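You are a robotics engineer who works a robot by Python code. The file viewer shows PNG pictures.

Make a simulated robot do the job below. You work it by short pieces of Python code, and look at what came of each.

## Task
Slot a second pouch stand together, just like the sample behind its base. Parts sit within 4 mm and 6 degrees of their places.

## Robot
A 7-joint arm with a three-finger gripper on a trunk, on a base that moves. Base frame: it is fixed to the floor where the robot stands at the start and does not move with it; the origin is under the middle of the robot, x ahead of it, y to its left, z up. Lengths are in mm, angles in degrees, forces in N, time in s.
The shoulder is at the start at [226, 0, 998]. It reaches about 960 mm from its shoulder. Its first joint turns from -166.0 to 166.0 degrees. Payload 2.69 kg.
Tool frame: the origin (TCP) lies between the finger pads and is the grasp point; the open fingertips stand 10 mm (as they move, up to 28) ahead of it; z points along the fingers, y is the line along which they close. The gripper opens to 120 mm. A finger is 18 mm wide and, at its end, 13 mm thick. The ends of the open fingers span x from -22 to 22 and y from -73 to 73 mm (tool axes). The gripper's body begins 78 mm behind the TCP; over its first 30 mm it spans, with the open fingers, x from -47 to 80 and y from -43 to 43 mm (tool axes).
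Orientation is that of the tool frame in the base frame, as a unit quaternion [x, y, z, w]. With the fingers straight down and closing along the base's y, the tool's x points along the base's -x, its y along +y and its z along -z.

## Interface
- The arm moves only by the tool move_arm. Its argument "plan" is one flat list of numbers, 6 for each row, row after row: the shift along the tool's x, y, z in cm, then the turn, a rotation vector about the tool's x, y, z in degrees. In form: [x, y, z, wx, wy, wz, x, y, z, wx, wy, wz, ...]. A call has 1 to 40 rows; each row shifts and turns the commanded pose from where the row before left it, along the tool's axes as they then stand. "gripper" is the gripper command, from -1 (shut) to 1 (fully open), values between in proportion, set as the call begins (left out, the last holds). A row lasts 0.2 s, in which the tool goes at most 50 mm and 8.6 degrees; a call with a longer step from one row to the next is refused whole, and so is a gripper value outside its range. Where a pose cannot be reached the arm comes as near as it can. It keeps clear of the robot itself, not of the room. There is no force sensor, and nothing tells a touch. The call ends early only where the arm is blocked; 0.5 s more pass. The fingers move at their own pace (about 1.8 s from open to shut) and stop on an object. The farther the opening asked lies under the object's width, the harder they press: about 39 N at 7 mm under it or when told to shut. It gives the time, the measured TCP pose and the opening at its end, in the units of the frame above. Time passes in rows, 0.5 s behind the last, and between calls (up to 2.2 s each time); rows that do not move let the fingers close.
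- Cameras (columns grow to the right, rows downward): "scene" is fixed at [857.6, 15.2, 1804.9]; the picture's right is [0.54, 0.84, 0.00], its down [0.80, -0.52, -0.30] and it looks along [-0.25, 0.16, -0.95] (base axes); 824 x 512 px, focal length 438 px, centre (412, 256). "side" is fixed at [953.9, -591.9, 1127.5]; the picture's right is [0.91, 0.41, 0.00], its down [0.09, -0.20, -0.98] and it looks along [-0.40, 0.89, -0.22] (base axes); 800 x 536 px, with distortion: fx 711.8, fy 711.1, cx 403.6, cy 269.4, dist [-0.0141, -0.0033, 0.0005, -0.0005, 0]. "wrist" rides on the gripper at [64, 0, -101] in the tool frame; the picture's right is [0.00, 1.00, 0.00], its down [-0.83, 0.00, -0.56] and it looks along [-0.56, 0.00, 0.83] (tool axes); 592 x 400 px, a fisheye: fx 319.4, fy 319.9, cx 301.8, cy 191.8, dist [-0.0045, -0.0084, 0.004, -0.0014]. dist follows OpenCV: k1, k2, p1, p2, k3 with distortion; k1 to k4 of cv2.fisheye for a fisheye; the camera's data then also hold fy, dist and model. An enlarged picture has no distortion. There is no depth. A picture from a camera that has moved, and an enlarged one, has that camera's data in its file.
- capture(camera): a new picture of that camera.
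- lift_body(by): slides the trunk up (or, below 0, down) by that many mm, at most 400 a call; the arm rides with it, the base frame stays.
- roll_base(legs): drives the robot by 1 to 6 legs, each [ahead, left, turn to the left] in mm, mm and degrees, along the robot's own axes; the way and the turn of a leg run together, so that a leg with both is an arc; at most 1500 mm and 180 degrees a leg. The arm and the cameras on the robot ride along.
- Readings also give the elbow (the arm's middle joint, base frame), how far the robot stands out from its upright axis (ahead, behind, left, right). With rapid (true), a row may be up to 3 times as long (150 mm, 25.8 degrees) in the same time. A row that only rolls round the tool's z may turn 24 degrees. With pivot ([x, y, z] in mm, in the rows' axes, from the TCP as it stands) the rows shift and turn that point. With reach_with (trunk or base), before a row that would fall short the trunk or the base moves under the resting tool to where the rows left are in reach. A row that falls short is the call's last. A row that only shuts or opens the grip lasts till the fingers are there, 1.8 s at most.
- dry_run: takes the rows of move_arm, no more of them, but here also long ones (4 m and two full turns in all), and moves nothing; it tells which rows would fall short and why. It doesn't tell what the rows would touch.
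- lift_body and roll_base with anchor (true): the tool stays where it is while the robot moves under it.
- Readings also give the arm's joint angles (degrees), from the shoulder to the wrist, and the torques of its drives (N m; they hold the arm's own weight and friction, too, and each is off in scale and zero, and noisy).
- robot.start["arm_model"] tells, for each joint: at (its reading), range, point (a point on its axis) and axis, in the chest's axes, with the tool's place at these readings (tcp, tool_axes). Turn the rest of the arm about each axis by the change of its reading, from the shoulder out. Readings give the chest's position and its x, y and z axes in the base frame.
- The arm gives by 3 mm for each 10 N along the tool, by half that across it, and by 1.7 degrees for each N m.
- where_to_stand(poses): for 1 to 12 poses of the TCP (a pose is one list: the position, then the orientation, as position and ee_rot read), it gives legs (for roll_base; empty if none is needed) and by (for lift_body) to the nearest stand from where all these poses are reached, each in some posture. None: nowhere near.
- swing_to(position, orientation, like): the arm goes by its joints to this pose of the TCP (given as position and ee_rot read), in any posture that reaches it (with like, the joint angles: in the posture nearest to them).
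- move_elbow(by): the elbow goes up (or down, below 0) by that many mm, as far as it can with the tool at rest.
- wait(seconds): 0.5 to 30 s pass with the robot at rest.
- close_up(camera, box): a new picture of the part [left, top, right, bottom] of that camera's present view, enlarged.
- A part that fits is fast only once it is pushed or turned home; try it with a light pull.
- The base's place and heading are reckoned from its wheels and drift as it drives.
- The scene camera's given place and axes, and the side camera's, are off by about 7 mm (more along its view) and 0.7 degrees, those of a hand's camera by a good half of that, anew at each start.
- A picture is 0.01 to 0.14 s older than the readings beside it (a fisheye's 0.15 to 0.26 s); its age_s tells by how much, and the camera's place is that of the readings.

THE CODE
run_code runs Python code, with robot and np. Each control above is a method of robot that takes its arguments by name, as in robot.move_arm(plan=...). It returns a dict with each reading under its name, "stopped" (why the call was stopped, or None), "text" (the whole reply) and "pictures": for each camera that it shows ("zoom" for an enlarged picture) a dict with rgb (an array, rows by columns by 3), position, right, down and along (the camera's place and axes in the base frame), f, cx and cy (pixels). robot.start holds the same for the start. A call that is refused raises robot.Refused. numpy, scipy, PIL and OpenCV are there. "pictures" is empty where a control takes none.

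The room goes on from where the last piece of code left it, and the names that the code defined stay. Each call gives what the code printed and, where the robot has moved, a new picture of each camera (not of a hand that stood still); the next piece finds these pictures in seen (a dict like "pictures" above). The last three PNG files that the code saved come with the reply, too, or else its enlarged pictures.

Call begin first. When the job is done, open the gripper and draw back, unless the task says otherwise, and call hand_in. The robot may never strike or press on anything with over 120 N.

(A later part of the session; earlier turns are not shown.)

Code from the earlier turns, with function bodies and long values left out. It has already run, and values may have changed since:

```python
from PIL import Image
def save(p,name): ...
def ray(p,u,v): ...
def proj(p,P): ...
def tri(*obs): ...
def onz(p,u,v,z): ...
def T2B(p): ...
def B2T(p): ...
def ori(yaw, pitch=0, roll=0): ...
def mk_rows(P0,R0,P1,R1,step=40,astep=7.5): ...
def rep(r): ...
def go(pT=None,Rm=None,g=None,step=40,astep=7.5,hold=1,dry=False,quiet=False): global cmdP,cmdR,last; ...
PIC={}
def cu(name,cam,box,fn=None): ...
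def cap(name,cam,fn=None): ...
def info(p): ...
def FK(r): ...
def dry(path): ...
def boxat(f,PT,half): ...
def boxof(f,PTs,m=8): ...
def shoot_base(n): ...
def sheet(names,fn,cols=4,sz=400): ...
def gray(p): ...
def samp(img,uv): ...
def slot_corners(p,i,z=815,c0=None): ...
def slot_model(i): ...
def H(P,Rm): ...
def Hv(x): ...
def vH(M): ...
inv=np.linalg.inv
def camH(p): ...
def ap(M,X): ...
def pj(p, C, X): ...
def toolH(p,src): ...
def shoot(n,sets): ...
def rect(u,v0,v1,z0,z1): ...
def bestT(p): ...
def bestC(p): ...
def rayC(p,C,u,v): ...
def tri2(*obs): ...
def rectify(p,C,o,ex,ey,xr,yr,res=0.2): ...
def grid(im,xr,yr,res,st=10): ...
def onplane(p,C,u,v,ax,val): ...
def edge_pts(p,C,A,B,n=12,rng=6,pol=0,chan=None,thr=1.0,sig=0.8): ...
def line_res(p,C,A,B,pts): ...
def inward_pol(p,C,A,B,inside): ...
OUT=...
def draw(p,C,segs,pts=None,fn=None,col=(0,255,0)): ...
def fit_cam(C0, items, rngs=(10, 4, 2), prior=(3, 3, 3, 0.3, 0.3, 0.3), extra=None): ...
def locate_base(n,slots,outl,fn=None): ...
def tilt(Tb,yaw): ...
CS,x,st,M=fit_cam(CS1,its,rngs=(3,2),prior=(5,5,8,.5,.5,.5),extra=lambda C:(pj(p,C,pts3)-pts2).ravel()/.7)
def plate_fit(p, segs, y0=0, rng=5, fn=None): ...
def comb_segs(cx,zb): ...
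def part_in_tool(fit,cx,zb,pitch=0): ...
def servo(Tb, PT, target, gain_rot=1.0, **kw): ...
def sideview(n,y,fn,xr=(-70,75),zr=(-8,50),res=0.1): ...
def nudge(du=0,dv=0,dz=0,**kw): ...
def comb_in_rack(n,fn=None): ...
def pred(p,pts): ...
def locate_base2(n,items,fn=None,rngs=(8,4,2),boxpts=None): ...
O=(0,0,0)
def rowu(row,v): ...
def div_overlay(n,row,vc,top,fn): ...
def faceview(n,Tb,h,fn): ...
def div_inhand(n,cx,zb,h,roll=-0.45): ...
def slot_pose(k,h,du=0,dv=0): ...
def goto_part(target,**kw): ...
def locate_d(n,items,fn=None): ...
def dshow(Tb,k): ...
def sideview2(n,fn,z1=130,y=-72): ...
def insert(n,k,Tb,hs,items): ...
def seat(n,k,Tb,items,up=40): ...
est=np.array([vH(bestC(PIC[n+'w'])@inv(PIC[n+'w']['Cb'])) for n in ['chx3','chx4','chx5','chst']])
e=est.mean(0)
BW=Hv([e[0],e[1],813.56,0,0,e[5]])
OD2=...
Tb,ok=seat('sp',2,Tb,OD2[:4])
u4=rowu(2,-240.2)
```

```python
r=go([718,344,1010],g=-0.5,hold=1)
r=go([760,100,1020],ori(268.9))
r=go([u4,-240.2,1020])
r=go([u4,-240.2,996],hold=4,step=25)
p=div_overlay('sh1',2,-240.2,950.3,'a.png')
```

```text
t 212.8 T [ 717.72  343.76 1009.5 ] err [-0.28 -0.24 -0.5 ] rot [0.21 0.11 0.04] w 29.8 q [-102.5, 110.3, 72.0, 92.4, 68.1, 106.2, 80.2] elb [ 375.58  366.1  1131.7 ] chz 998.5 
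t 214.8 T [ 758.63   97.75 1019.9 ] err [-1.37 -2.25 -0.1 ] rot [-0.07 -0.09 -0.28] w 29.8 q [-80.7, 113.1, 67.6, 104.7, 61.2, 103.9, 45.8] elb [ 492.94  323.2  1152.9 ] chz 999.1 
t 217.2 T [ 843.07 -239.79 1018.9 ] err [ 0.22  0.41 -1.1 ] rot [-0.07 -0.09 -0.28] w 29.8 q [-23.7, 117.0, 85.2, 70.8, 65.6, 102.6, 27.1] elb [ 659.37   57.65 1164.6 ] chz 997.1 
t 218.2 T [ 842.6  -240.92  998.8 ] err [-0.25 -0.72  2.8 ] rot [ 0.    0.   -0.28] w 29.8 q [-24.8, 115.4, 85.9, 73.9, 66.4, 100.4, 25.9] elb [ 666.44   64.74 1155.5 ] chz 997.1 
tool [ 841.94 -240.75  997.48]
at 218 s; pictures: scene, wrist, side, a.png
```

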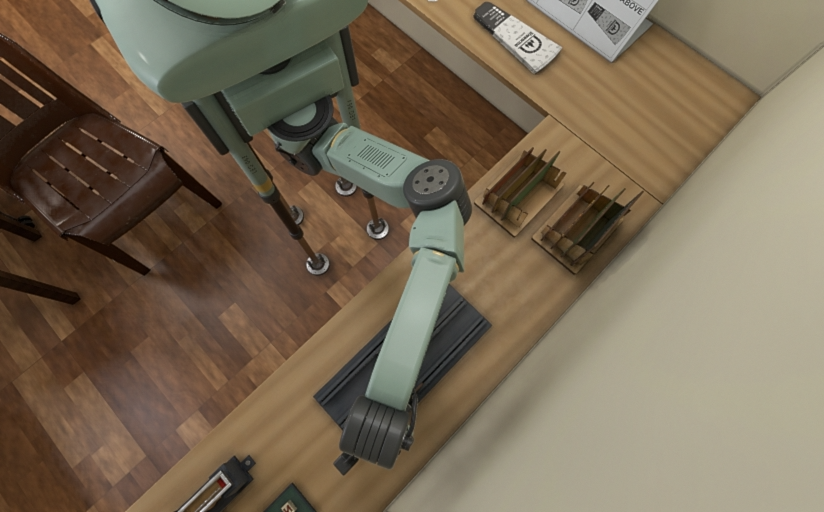

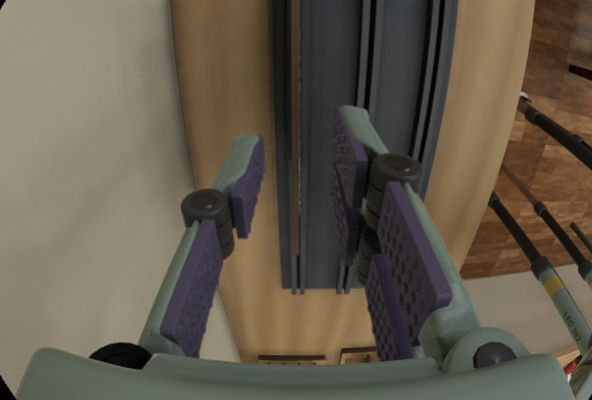

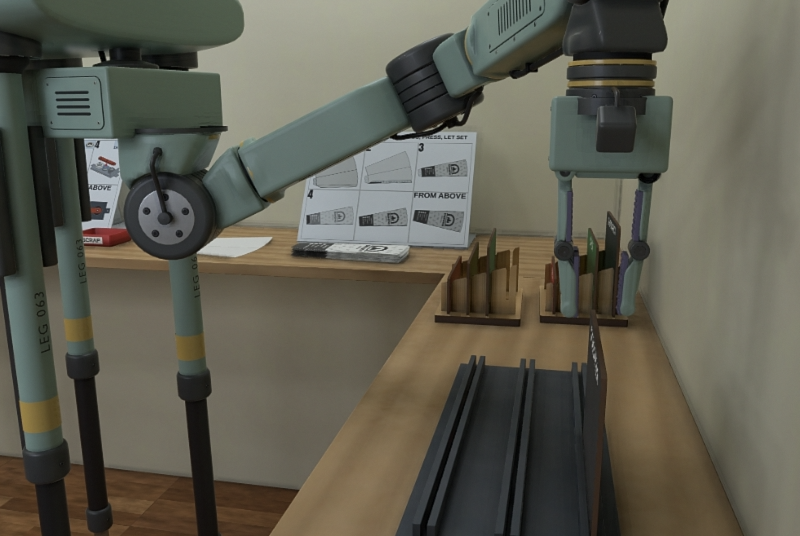

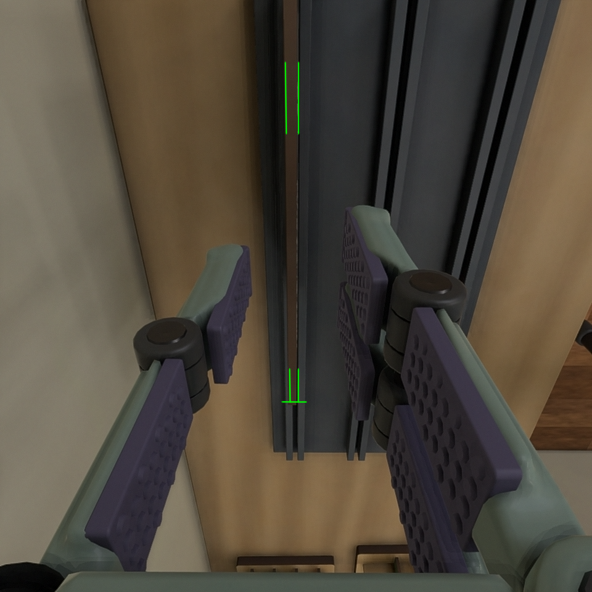

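```python
r=go([u4+0.7,-240.2,944],hold=4,step=25)
p=div_overlay('sh2',2,-240.2,950.3,'a.png')
r=go(g=-1,hold=6)
assert 3<r['width']<5
r=nudge(0,0,25,step=8,hold=1)
r=go([u4,-240.2,1005],step=20,hold=1)
r=go([740,90,1020],ori(270))
r=go([720,120,1020],ori(360.2),hold=4)
f=cap('shmf','wrist')
Tb=inv(BW)@bestT(f)
p,Ct=faceview('shms',Tb,138,'b.png')
```

```text
t 219.7 T [ 842.58 -239.68  945.2 ] err [-0.97  0.52  1.2 ] rot [ 0.    0.   -0.28] w 29.8 q [-26.4, 111.7, 88.1, 79.1, 69.0, 95.6, 23.9] elb [ 672.54   73.8  1129.6 ] chz 997.1 
tool [ 842.72 -240.28  944.73]
t 222.1 T [ 842.58 -239.68  945.1 ] err [-0.97  0.52  1.1 ] rot [ 0.    0.   -0.28] w 3.9 q [-26.4, 111.7, 88.1, 79.1, 69.0, 95.7, 23.9] elb [ 672.54   73.8  1129.6 ] chz 997.1 
t 223.3 T [ 843.49 -240.2   968.5 ] err [-0.06  0.   -0.5 ] rot [ 0.    0.   -0.28] w 3.9 q [-25.8, 113.3, 86.9, 76.9, 67.8, 97.8, 24.8] elb [ 669.99   69.88 1142.6 ] chz 997.1 
t 224.2 T [ 844.04 -240.02 1005.5 ] err [1.19 0.18 0.5 ] rot [ 0.    0.   -0.28] w 3.9 q [-24.4, 115.7, 85.6, 72.7, 66.4, 101.2, 26.4] elb [ 663.     64.92 1157.5 ] chz 997.1 
t 226.7 T [ 739.98   89.43 1020.4 ] err [-0.02 -0.57  0.4 ] rot [-0.05 -0.25 -0.07] w 3.9 q [-80.3, 110.0, 63.6, 108.1, 61.7, 107.0, 40.3] elb [ 496.84  329.89 1135.  ] chz 997.1 
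t 230.1 T [ 720.11  120.7  1020.9 ] err [0.11 0.7  0.9 ] rot [-0.11 -0.01 -0.01] w 3.9 q [-88.0, 111.7, 63.6, 110.6, 59.3, 104.7, -45.0] elb [ 454.85  340.92 1144.8 ] chz 997.2
at 230 s; pictures: scene, wrist, side, a.png, b.png
```

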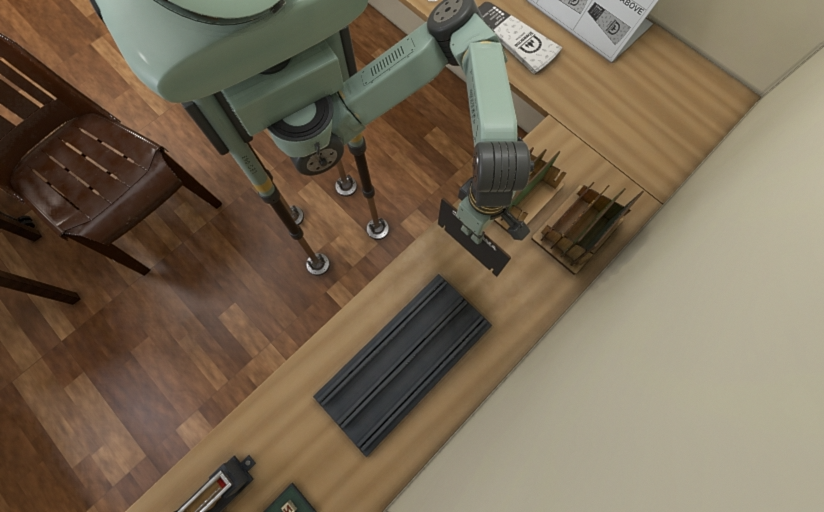

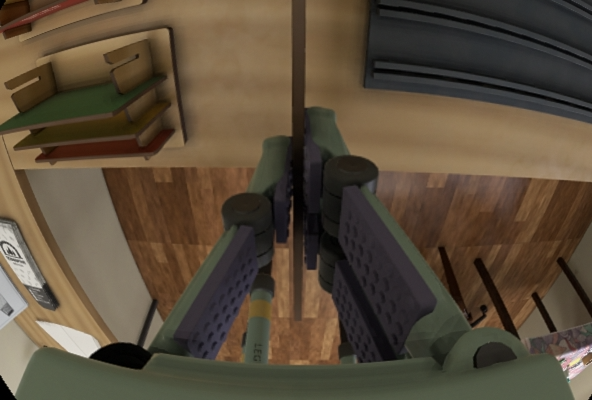

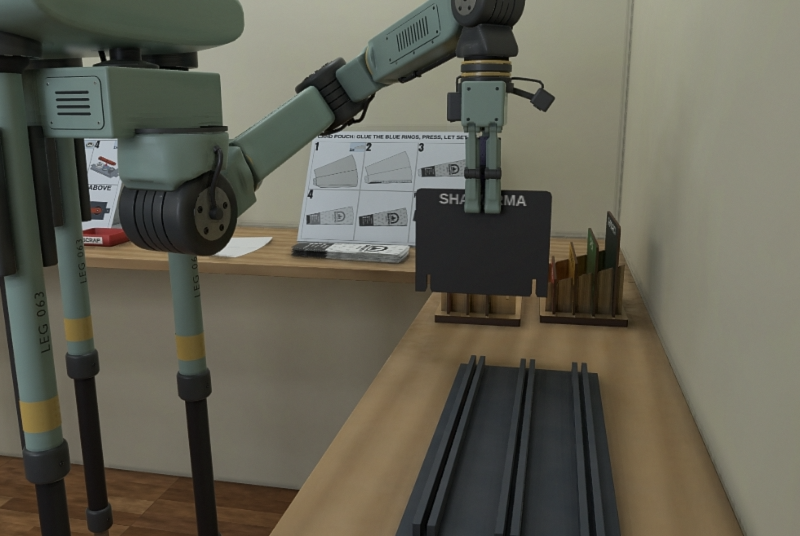

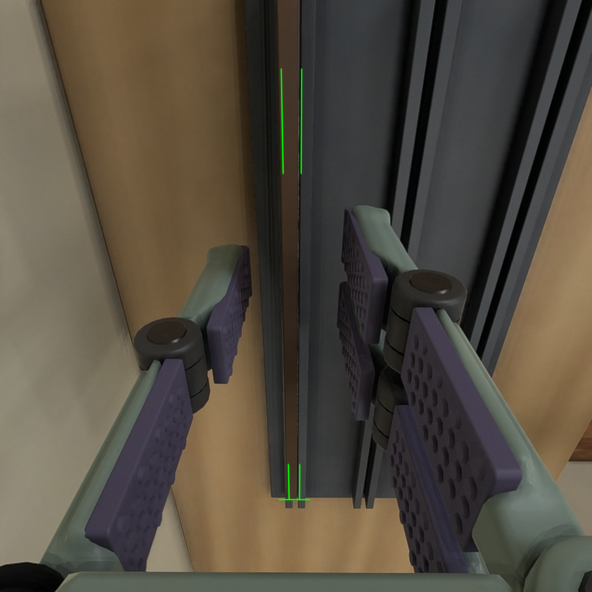

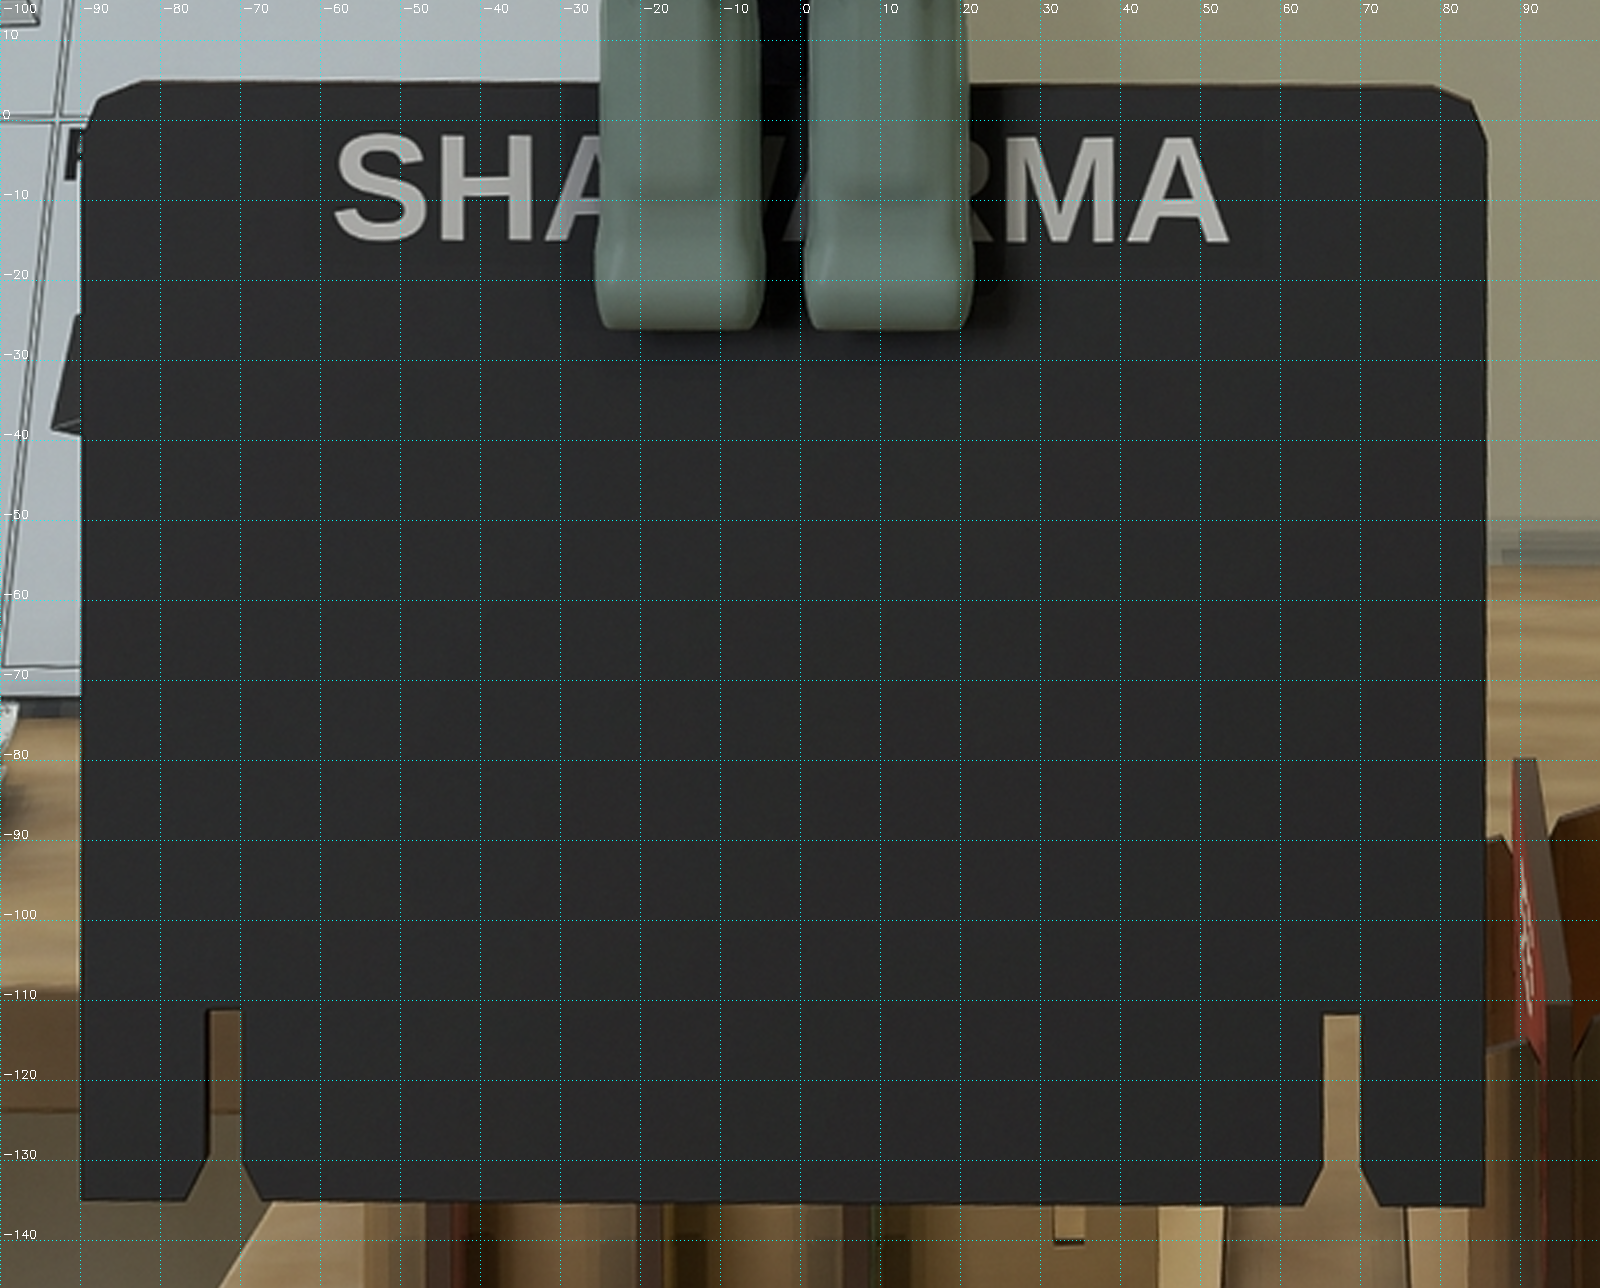

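```python
r=go([748,110,1050],ori(270.6))
r=go([748.5,230,1050],step=30,hold=2)
sideview2('sh5s','c.png',z1=150)
r=go([748.5,344,1050],step=25,hold=3)
PT=div_inhand('shi',-0.45,135.1,140)@Hv([0,0,0,0,0.25,0])
r=goto_part(slot_pose(3,86),step=10,hold=4)
OD3=[((69.5,-90,0),(69.5,-80,0),O),((69.5,-58,0),(69.5,5,0),O),((-55,-95.95,0),(2,-95.95,0),O),((22,-95.95,0),(36,-95.95,0),O),((-62.4,-90,0),(-62.4,-80,0),O)]
Tb=locate_d('sh6',OD3,'a.png');dshow(Tb,3)
sideview2('sh6s','b.png',z1=150)
```

```text
t 232.9 T [ 748.81  111.21 1050.5 ] err [0.81 1.21 0.5 ] rot [-0.25  0.05 -0.05] w 3.9 q [-80.7, 111.9, 62.2, 102.1, 60.8, 110.3, 44.2] elb [ 491.58  324.43 1146.1 ] chz 996.3 
t 234.5 T [ 748.78  230.67 1049.6 ] err [ 0.28  0.67 -0.4 ] rot [0.16 0.02 0.11] w 3.9 q [-90.7, 110.2, 64.0, 95.3, 65.7, 112.0, 62.5] elb [ 442.13  350.73 1136.1 ] chz 997.5 
t 236.1 T [ 746.85  344.11 1050.6 ] err [-1.65  0.11  0.6 ] rot [0.16 0.02 0.2 ] w 3.9 q [-95.4, 111.0, 69.0, 82.5, 70.3, 112.0, 81.7] elb [ 415.98  356.15 1139.5 ] chz 997.8 
[[ 55.    -4.9   -1.11   2.94   0.92   4.05]
 [ 42.    -4.9   -1.21   2.85   0.82   4.06]
 [-60.5   -4.9   -2.01   1.97  -0.02   3.98]
 [-72.    -4.9   -2.08   1.88  -0.1    3.96]]
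plane 0.4376684806665888 [ 0.46 -0.45]
t 237.4 T [ 748.16  345.35 1035.2 ] err [-0.43  1.07  0.54] rot [0.16 0.13 0.29] w 3.9 q [-95.4, 109.8, 69.9, 83.5, 70.8, 111.2, 81.4] elb [ 415.51  359.03 1133.6 ] chz 997.8 
corr [-0.18 -0.19 -0.17  0.01 -0.01 -0.02] [(14, 0.03), (14, 0.03), (13, 0.04), (14, 0.02), (0, None)]
divider du,dv,h,rot [ 1.03 -0.24 86.73 -0.15 -0.23 -0.27]
at 237 s; pictures: scene, wrist, side, c.png, a.png, b.png
```

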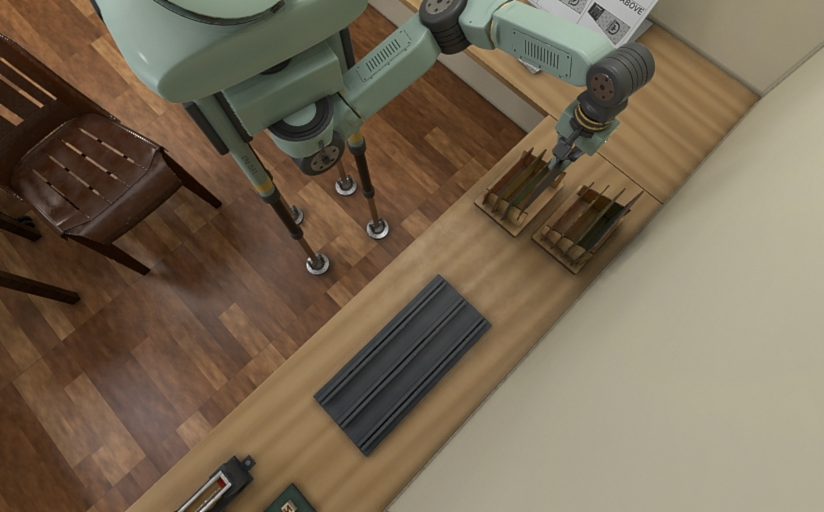

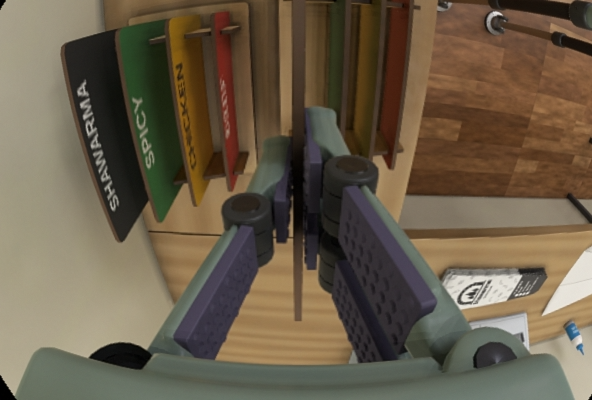

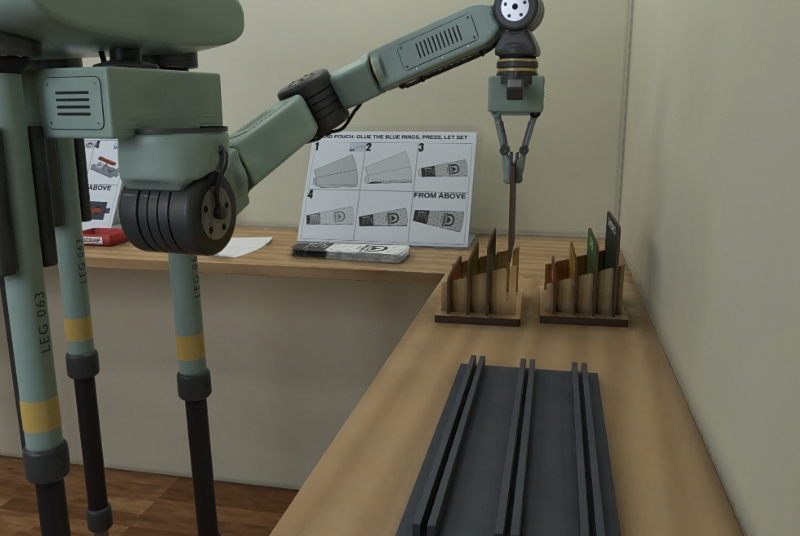

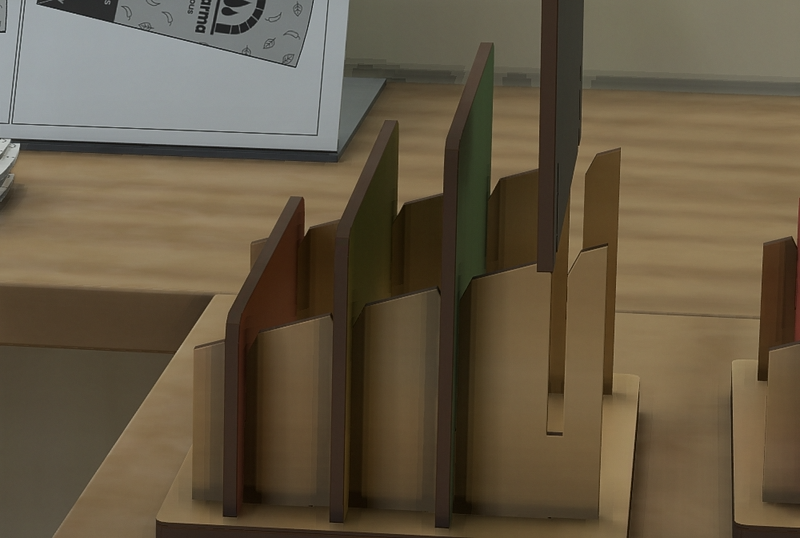

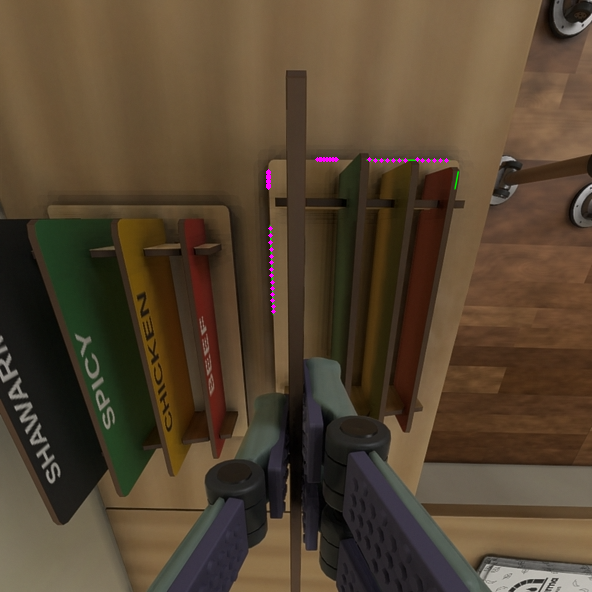

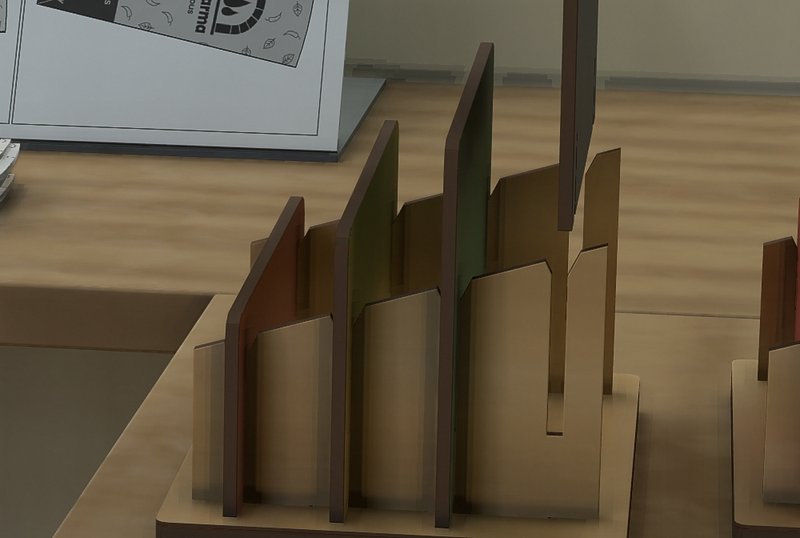

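```python
p=PIC['sh6s']
print(onplane(p,CS,565,229,1,-89.5),onplane(p,CS,554.8,434,1,-73.5),onplane(p,CS,558,300,1,-73.5))
OD3=OD3[:4]
r=servo(Tb,PT,slot_pose(3,81),gain_rot=0.6,step=4,hold=4)
Tb=locate_d('sh7',OD3,'a.png');dshow(Tb,3)
def side_u(n):
    p=cu(n,'side',boxof(PIC['h1sf'],[(715,272,850),(772,272,915)],m=1))
    im=rectify(p,CS,[0,-89.5,0],[1,0,0],[0,0,1],(30,70),(30,105),0.1)
    Image.fromarray(grid(im,(30,70),(30,105),0.1,st=5)).save('b.png')
side_u('sh7s')
```

```text
[ 50.36 -89.5   87.35] [ 48.87 -73.5   24.6 ] [ 48.56 -73.5   63.46]
move [-0.49 -0.11 -5.73] [0.09 0.14 0.16]
t 238.7 T [ 748.56  344.85 1029.6 ] err [0.46 0.68 0.67] rot [ 0.04 -0.3  -0.05] w 3.9 q [-95.5, 109.5, 70.5, 84.2, 71.2, 110.9, 80.7] elb [ 414.3   361.78 1130.3 ] chz 997.8 
corr [-0.35 -0.38 -0.34  0.01 -0.02  0.  ] [(14, 0.02), (14, 0.03), (12, 0.05), (14, 0.03)]
divider du,dv,h,rot [ 0.23  0.63 80.79  0.29  0.12  0.21]
at 239 s; pictures: scene, wrist, side, a.png, b.png
```

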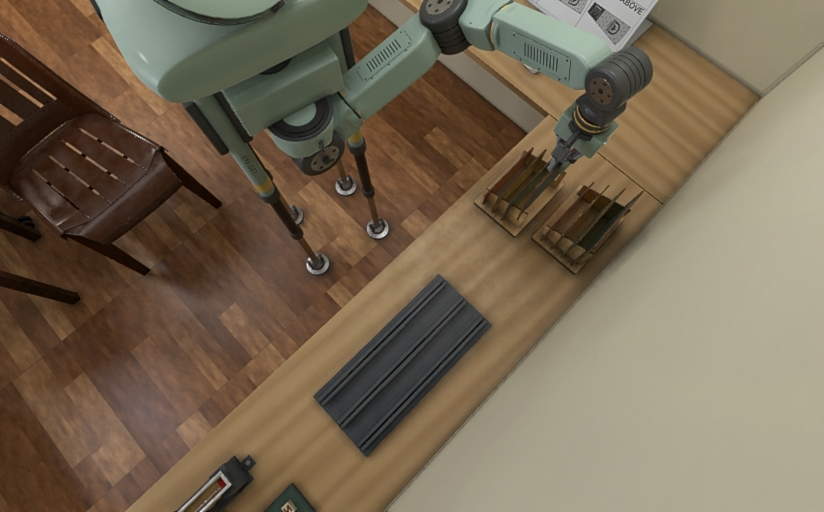

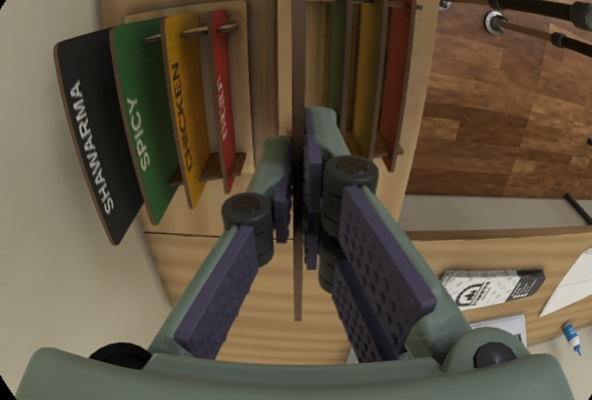

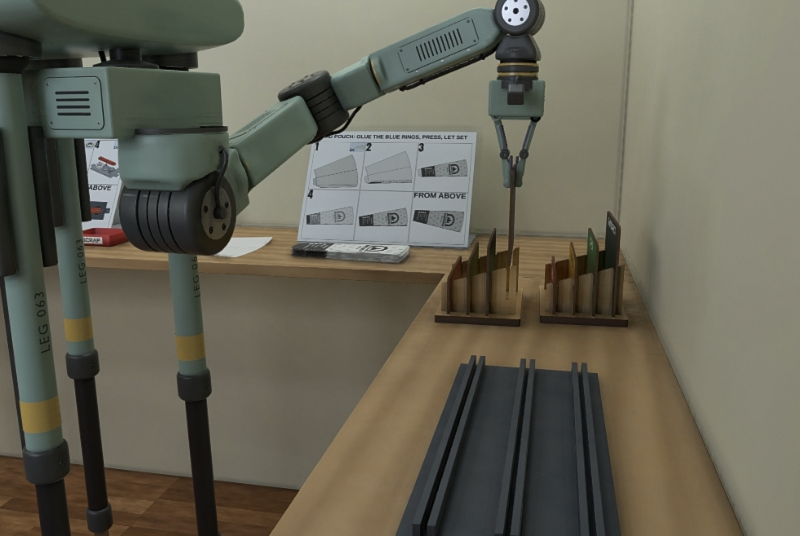

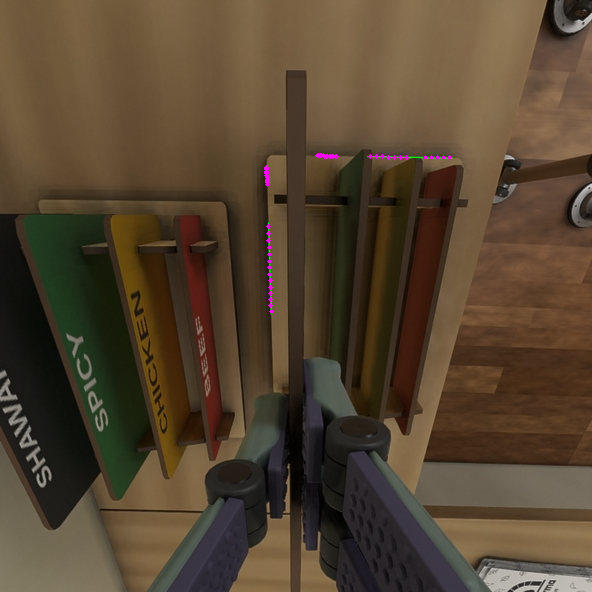

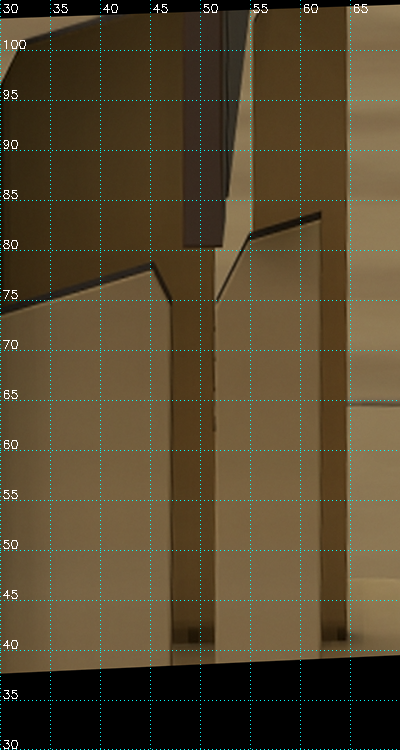

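```python
PT=div_inhand('shi',-0.45,135.1,140,roll=-0.83)@Hv([0,0,0,0,0.25,0])
dshow(Tb,3)
r=servo(Tb,PT,slot_pose(3,78.5),gain_rot=0.5,step=4,hold=4)
Tb=locate_d('sh8',OD3,'a.png');e=dshow(Tb,3)
if max(abs(e[0]),abs(e[1]))<1.3:
    Tb,ok=insert('sh',3,Tb,[70,60,50,42,33,25,17,8],OD3)
sideview2('sh9s','b.png',z1=150)
```

```text
[[ 55.    -4.9   -1.1    2.94   0.92   4.05]
 [ 42.    -4.9   -1.21   2.85   0.82   4.06]
 [-60.5   -4.9   -2.02   1.96  -0.03   3.98]
 [-72.    -4.9   -2.09   1.86  -0.11   3.95]]
plane 0.4017583326704351 [ 0.47 -0.83]
divider du,dv,h,rot [ 1.16  0.64 80.78  0.3  -0.26  0.21]
move [-0.55  0.05 -2.28] [-0.15  0.13 -0.1 ]
t 239.8 T [ 748.36  345.31 1025.5 ] err [ 0.8   1.09 -1.15] rot [-0.23  0.15 -0.07] w 3.9 q [-95.3, 109.3, 70.7, 84.0, 71.1, 111.0, 80.7] elb [ 416.63  361.65 1128.3 ] chz 997.8 
corr [-0.4  -0.06 -0.09  0.01 -0.   -0.03] [(14, 0.02), (14, 0.01), (12, 0.04), (14, 0.02)]
divider du,dv,h,rot [ 0.46 -0.03 77.97 -0.16  0.07  0.2 ]
move [-0.47 -0.37 -7.97] [ 0.05 -0.02 -0.06]
t 241.1 T [ 748.39  343.66 1018.5 ] err [ 1.3  -0.2  -0.19] rot [-0.25  0.2  -0.13] w 3.9 q [-95.9, 108.5, 71.0, 85.5, 71.4, 110.3, 80.2] elb [ 414.66  363.33 1126.3 ] chz 997.8 
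corr [ 0.15  0.06  0.07  0.    0.01 -0.03] [(14, 0.01), (14, 0.03), (12, 0.02), (14, 0.03)]
divider du,dv,h,rot [-1.19 -0.76 69.83 -0.17  0.1   0.2 ]
  torq [-0.46, 13.54, -12.13, -2.73, -0.13, 0.0, -0.02]
move [ 0.53  0.08 -9.82] [ 0.05 -0.03 -0.06]
t 242.4 T [ 747.99  345.49 1007.8 ] err [ 0.38  1.56 -1.06] rot [-0.26  0.09  0.22] w 3.9 q [-96.2, 107.7, 71.4, 86.5, 72.0, 109.6, 80.4] elb [ 412.28  366.35 1117.9 ] chz 997.8 
corr [ 0.32 -0.18 -0.11  0.01 -0.   -0.  ] [(14, 0.04), (14, 0.02), (11, 0.06), (14, 0.01)]
divider du,dv,h,rot [-1.11 -0.12 59.96 -0.07  0.07 -0.27]
  torq [-0.65, 13.29, -12.64, -2.4, -0.11, -0.05, 0.07]
move [ 0.55 -0.1  -9.96] [ 0.02 -0.02  0.08]
t 243.7 T [747.08 344.68 998.6 ] err [-1.08  0.83 -0.3 ] rot [-0.29  0.11  0.31] w 3.9 q [-97.6, 110.0, 75.2, 87.8, 69.4, 105.5, 81.2] elb [ 404.68  363.69 1131.2 ] chz 998.6 
corr [ 0.18  0.29  0.26  0.   -0.01 -0.02] [(14, 0.03), (14, 0.04), (11, 0.03), (14, 0.03)]
divider du,dv,h,rot [-1.1   0.11 49.9  -0.08  0.07 -0.3 ]
  torq [-0.06, 12.93, -12.98, -2.87, -0.15, 0.04, 0.03]
move [ 0.55 -0.26 -7.9 ] [ 0.02 -0.02  0.09]
t 245.0 T [748.75 343.47 989.8 ] err [ 0.05 -0.11 -1.2 ] rot [-0.31  0.14  0.31] w 3.9 q [-97.7, 109.4, 75.7, 88.5, 69.9, 104.8, 80.8] elb [ 407.82  365.73 1125.8 ] chz 998.6 
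corr [ 0.3  -0.1  -0.05  0.01 -0.04  0.05] [(14, 0.04), (14, 0.04), (10, 0.03), (14, 0.04)]
divider du,dv,h,rot [-0.13 -0.76 41.7  -0.08  0.07 -0.25]
  torq [-0.23, 13.62, -13.0, -2.63, -0.11, 0.06, 0.1]
move [-0.08  0.31 -8.7 ] [ 0.02 -0.02  0.08]
t 246.3 T [747.34 345.34 982.5 ] err [-1.29  1.44  0.2 ] rot [-0.33  0.16 -0.1 ] w 3.9 q [-98.0, 108.8, 76.1, 89.4, 70.4, 104.1, 80.2] elb [ 402.64  366.83 1124.7 ] chz 998.6 
corr [-0.16 -0.25 -0.23  0.01 -0.03  0.01] [(14, 0.04), (14, 0.02), (11, 0.04), (14, 0.04)]
divider du,dv,h,rot [-0.08 -0.31 33.73 -0.05  0.03  0.19]
  torq [-0.41, 13.33, -12.87, -3.14, -0.13, 0.12, 0.09]
move [-0.01  0.09 -8.73] [ 0.01 -0.01 -0.06]
t 247.6 T [747.38 344.61 973.  ] err [-1.25  0.62 -0.57] rot [-0.09  0.13 -0.09] w 3.9 q [-98.3, 108.1, 76.6, 90.4, 70.9, 103.3, 79.8] elb [ 402.32  368.13 1117.7 ] chz 998.6 
corr [ 0.13 -0.43 -0.35  0.02 -0.02  0.01] [(14, 0.04), (14, 0.03), (10, 0.06), (14, 0.03)]
divider du,dv,h,rot [-0.14 -0.93 24.6  -0.05 -0.12  0.19]
  torq [-0.43, 13.16, -12.55, -3.0, -0.1, 0.13, 0.09]
move [ 0.38  0.49 -7.6 ] [ 0.01  0.04 -0.06]
t 248.9 T [747.6  344.25 966.3 ] err [-1.4  -0.23  0.34] rot [-0.14  0.21 -0.22] w 3.9 q [-98.3, 107.6, 77.1, 90.8, 71.4, 102.8, 79.7] elb [ 401.71  369.92 1113.8 ] chz 998.6 
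corr [ 0.04 -0.16 -0.13  0.01 -0.04  0.05] [(14, 0.03), (14, 0.02), (9, 0.04), (14, 0.03)]
divider du,dv,h,rot [ 0.36 -0.29 17.45 -0.05 -0.05  0.18]
  torq [-0.06, 13.64, -13.41, -2.7, -0.14, -0.02, 0.08]
move [-0.12  0.06 -9.45] [ 0.02  0.01 -0.06]
t 250.2 T [747.66 342.29 956.6 ] err [-1.22 -2.26  0.09] rot [-0.2   0.14 -0.27] w 3.9 q [-98.5, 106.9, 77.7, 91.7, 72.0, 102.0, 79.4] elb [ 399.72  371.09 1112.3 ] chz 998.6 
corr [ 0.    0.13  0.12  0.01 -0.05  0.04] [(14, 0.05), (14, 0.03), (8, 0.11), (14, 0.09)]
divider du,dv,h,rot [ 0.44 -0.48  7.82  0.   -0.03  0.17]
  torq [-0.5, 12.92, -12.92, -2.7, -0.12, -0.14, 0.03]
at 250 s; pictures: scene, wrist, side, a.png, b.png
```

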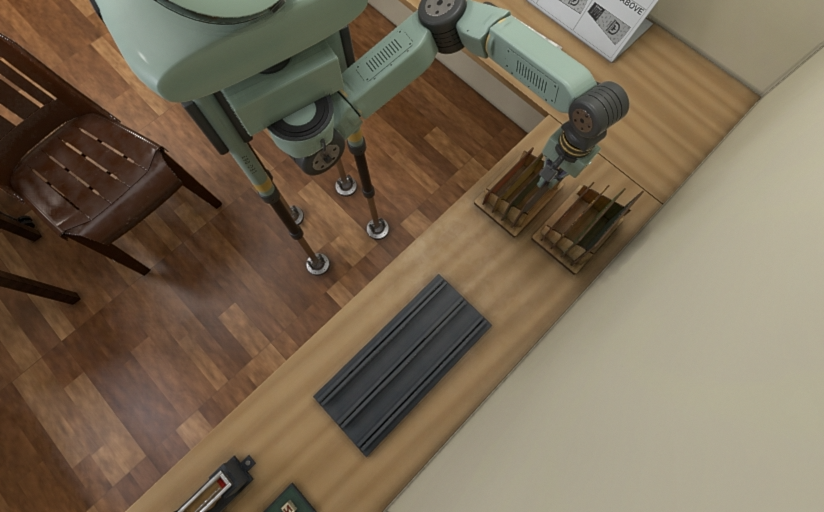

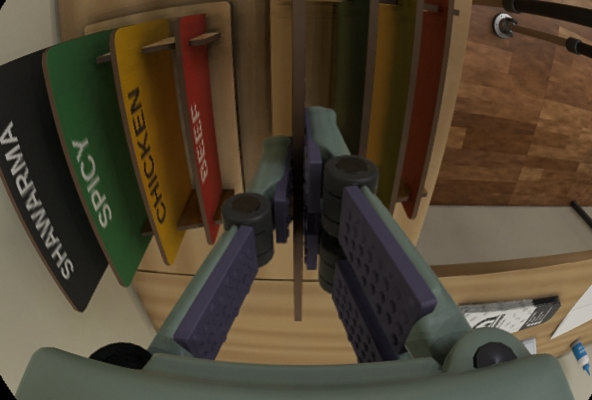

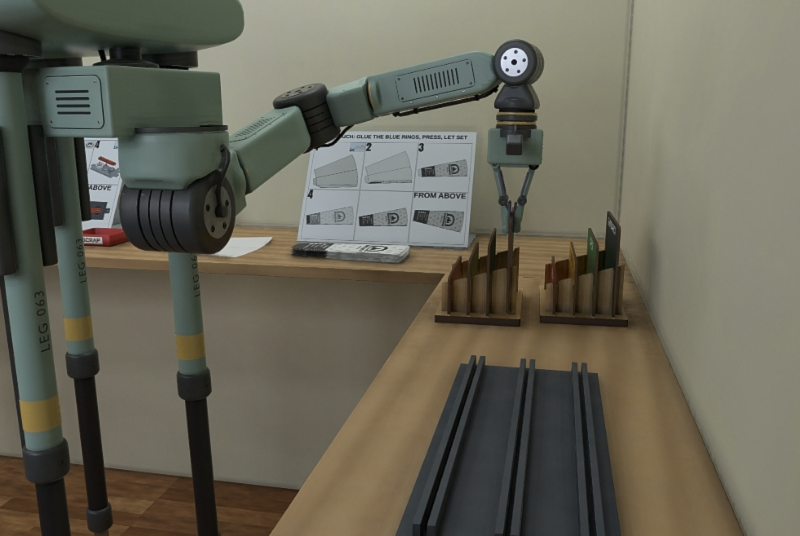

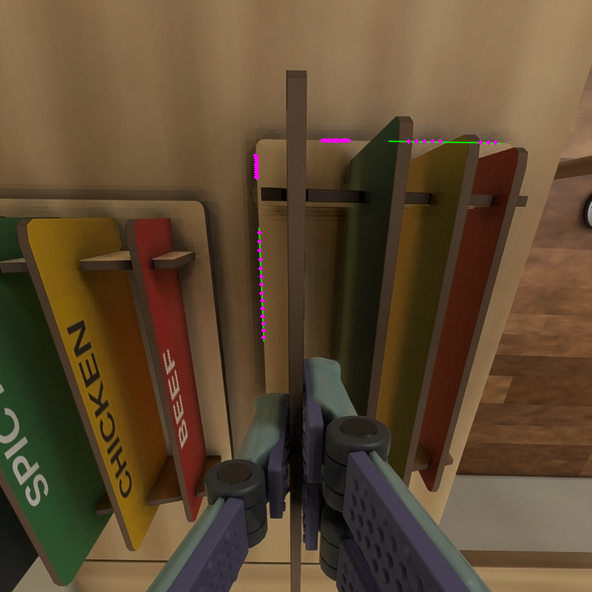

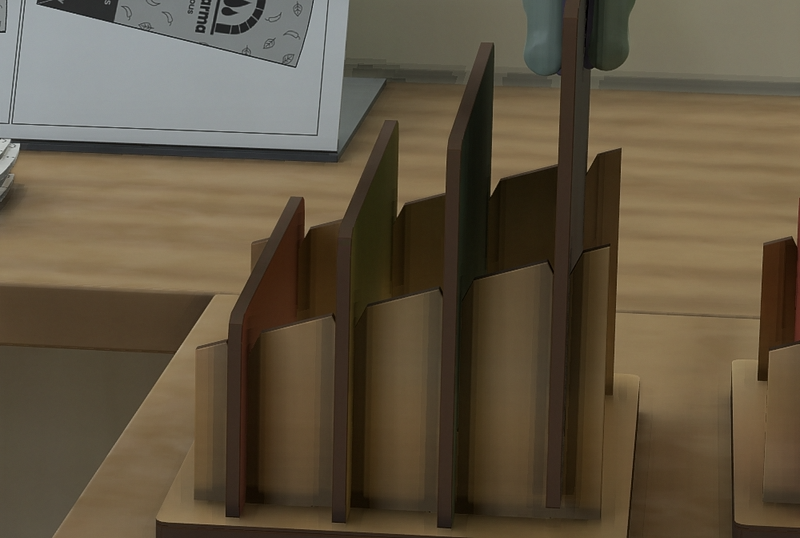

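```python
Tb,ok=seat('sh',3,Tb,OD3,up=50)
print(ok)
p=cu('fin1','side',[425,195,640,335],'b.png')
```

```text
divider du,dv,h,rot [ 0.44 -0.48  7.82  0.   -0.03  0.17]
t 252.1 T [749.23 343.77 948.  ] err [ 0.36 -0.77  2.3 ] rot [-0.02 -0.   -0.27] w 3.9 q [-98.6, 106.3, 78.2, 92.3, 72.7, 101.4, 79.2] elb [ 399.03  370.33 1107.4 ] chz 998.7 
[-1.05, 10.69, -8.62, -2.53, 0.18, -0.25, -0.01]
corr [ 0.35 -0.68 -0.52  0.02 -0.03  0.04] [(14, 0.04), (14, 0.03), (7, 0.04), (14, 0.04)]
divider du,dv,h,rot [ 0.9  -0.56 -1.34  0.14 -0.12  0.19]
t 252.8 T [748.77 343.98 948.  ] err [-0.11 -0.56 -0.2 ] rot [-0.02 -0.   -0.27] w 3.9 q [-98.8, 106.3, 78.1, 92.5, 72.7, 101.3, 79.2] elb [ 399.93  374.64 1104.8 ] chz 998.6 
t 254.4 T [748.66 344.83 947.2 ] err [-0.22  0.28 -1.  ] rot [-0.02 -0.   -0.27] w 15.8 q [-98.8, 106.2, 78.1, 92.6, 72.8, 101.2, 79.2] elb [ 399.93  374.64 1104.8 ] chz 998.6 
t 255.6 T [749.18 345.32 998.6 ] err [0.3  0.78 0.4 ] rot [-0.02 -0.   -0.27] w 15.8 q [-97.5, 109.9, 75.0, 87.8, 69.8, 105.4, 80.6] elb [ 406.38  362.58 1131.9 ] chz 998.6 
True
at 256 s; pictures: scene, wrist, side, a.png, b.png
```

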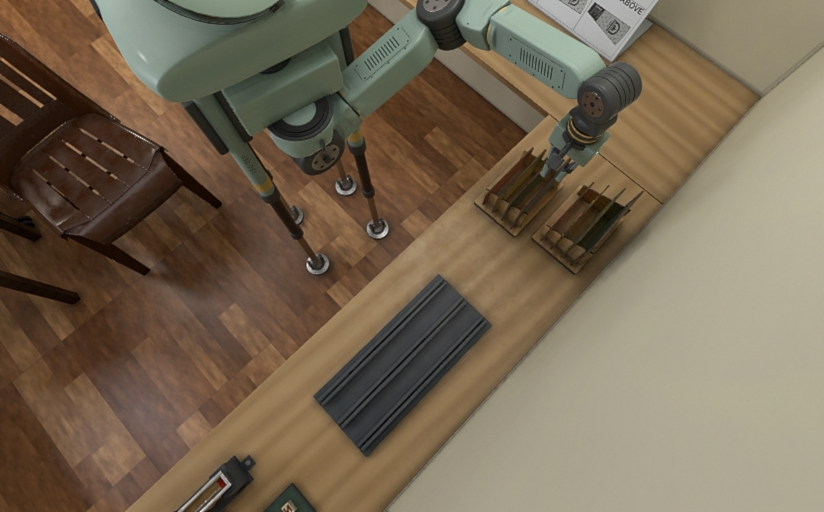

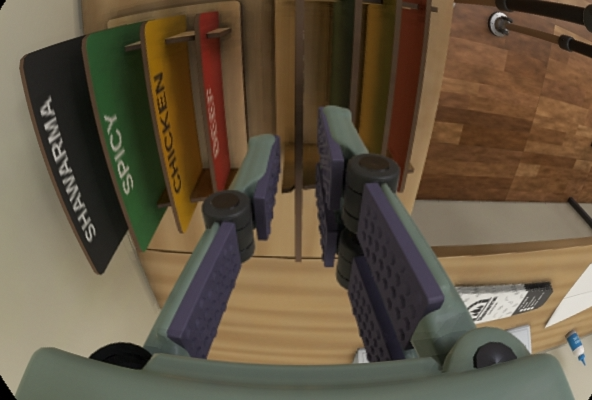

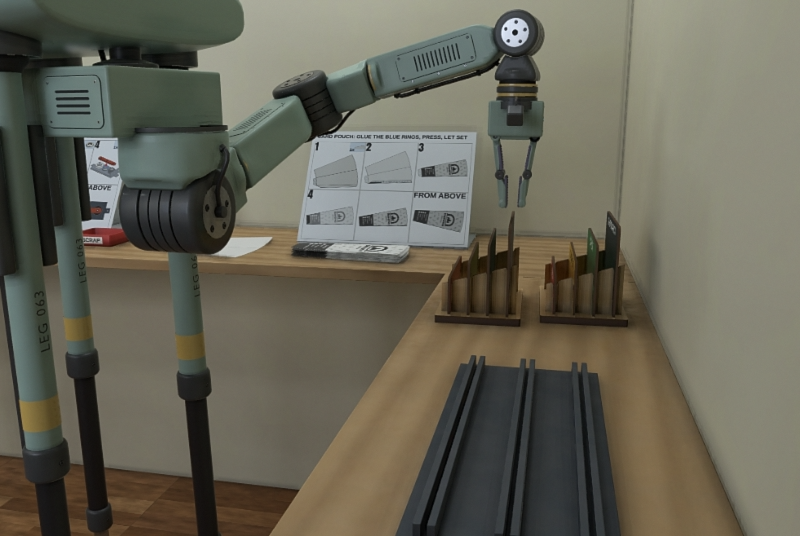

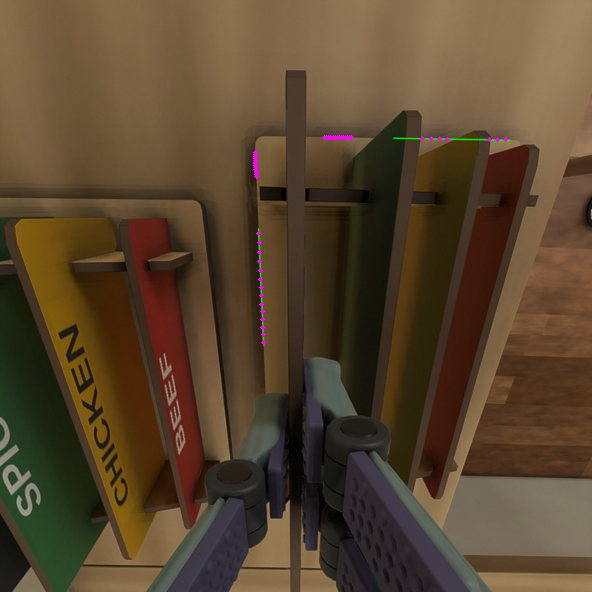

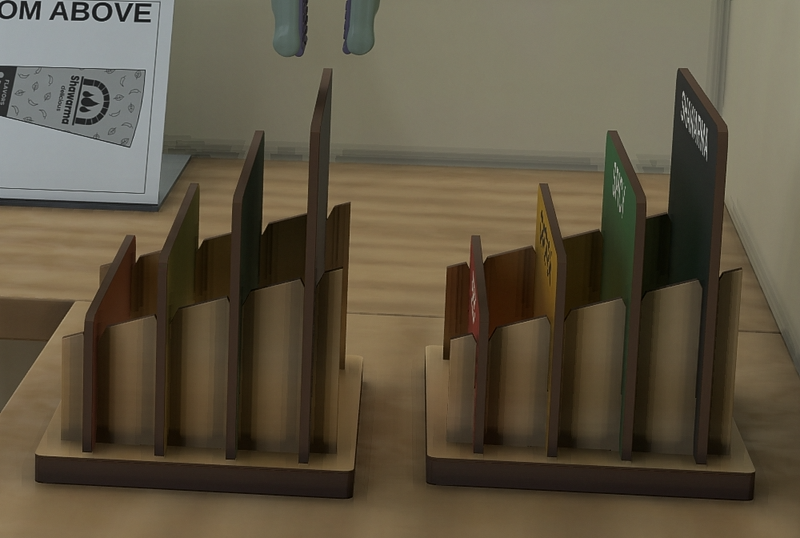

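```python
r=nudge(0,0,25,hold=0)
r=go([640,320,1020],ori(230),g=1)
r=go([600,320,985],ori(190),hold=4)
f=cap('fin2f','wrist')
p=cu('fin2','wrist',boxof(f,[(636,245,800),(636,445,800),(750,245,960),(750,445,960),(910,250,960),(910,445,960)],m=6),'a.png')
C=inv(BW)@bestC(p)
C,x,st,M=fit_cam(C,[(p,(-62.4,-88,0),(-62.4,88,0),O),(p,(-57,-95.95,0),(-30,-95.95,0),O),(p,(-57,95.95,0),(-35,95.95,0),O)],rngs=(5,3,2),prior=(1,1,1,.1,.1,.1));print(x,st)
segs=[]
for k,h in enumerate([58,84,110,140]):
    u=3.5-45+30*k-2
    segs+=[((u,-81,h),(u,81,h)),((u,-88,h-7),(u,-88,0 if k==0 else h-35)),((u,88,h-7),(u,88,0 if k==0 else h-35))]
segs+=[((-43.5,-88,0),(-43.5,88,0))]
draw(p,C,segs,fn='b.png')
p=cu('fin3','side',[425,200,555,332])
C2,x,st,M=fit_cam(CS,[(p,*OUT[2],O),(p,(69.5,-88,0),(69.5,40,0),O),(p,(-62.4,-88,0),(-62.4,-40,0),0)],rngs=(4,2),prior=(1,1,1,.05,.05,.05));print(x,st)
segs=[]
for k,h in enumerate([58,84,110,140]):
    u=3.5-45+30*k
    for s_ in(-2,2): segs+=[((u+s_,-88,0),(u+s_,-88,h-7))]
    segs+=[((u-4,-88,0),(u+4,-88,0)),((u-4,81,h),(u+4,81,h)),((u-4,-81,h),(u+4,-81,h))]
for y in(-72,68): segs+=[((61.5,y,0),(61.5,y,79.5)),((54,y,77.3),(61.5,y,79.5)),((-54.5,y,44.8),(-46,y,47.3))]
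segs+=[((-54.5,-72,0),(-54.5,-72,44.8))]
draw(p,C2,segs,fn='c.png');
```

```text
t 256.3 T [ 748.63  343.81 1024.  ] err [-0.25 -0.74  0.8 ] rot [-0.02 -0.   -0.27] w 15.8 q [-96.8, 111.8, 73.7, 85.2, 68.5, 107.5, 81.4] elb [ 407.19  362.08 1139.5 ] chz 998.6 
t 258.1 T [ 640.85  319.73 1017.2 ] err [ 0.85 -0.27 -2.8 ] rot [-0.1  -0.06  0.07] w 119.7 q [-114.4, 109.1, 64.3, 106.0, 63.3, 107.7, 117.0] elb [ 302.31  366.59 1130.7 ] chz 996.5 
t 260.2 T [601.44 320.62 983.6 ] err [ 1.44  0.62 -1.4 ] rot [0.   0.   0.04] w 119.7 q [-119.4, 100.7, 61.7, 114.9, 67.0, 110.0, 154.8] elb [ 273.05  374.99 1081.9 ] chz 998.6 
[ 0.14  0.01  0.64 -0.01 -0.01  0.07] [(14, 0.01), (14, 0.02), (13, 0.04)]
[ 0.03 -0.16  1.34 -0.   -0.01 -0.01] [(14, 0.03), (14, 0.03), (14, 0.08)]
at 260 s; pictures: scene, wrist, side, a.png, b.png, c.png
```

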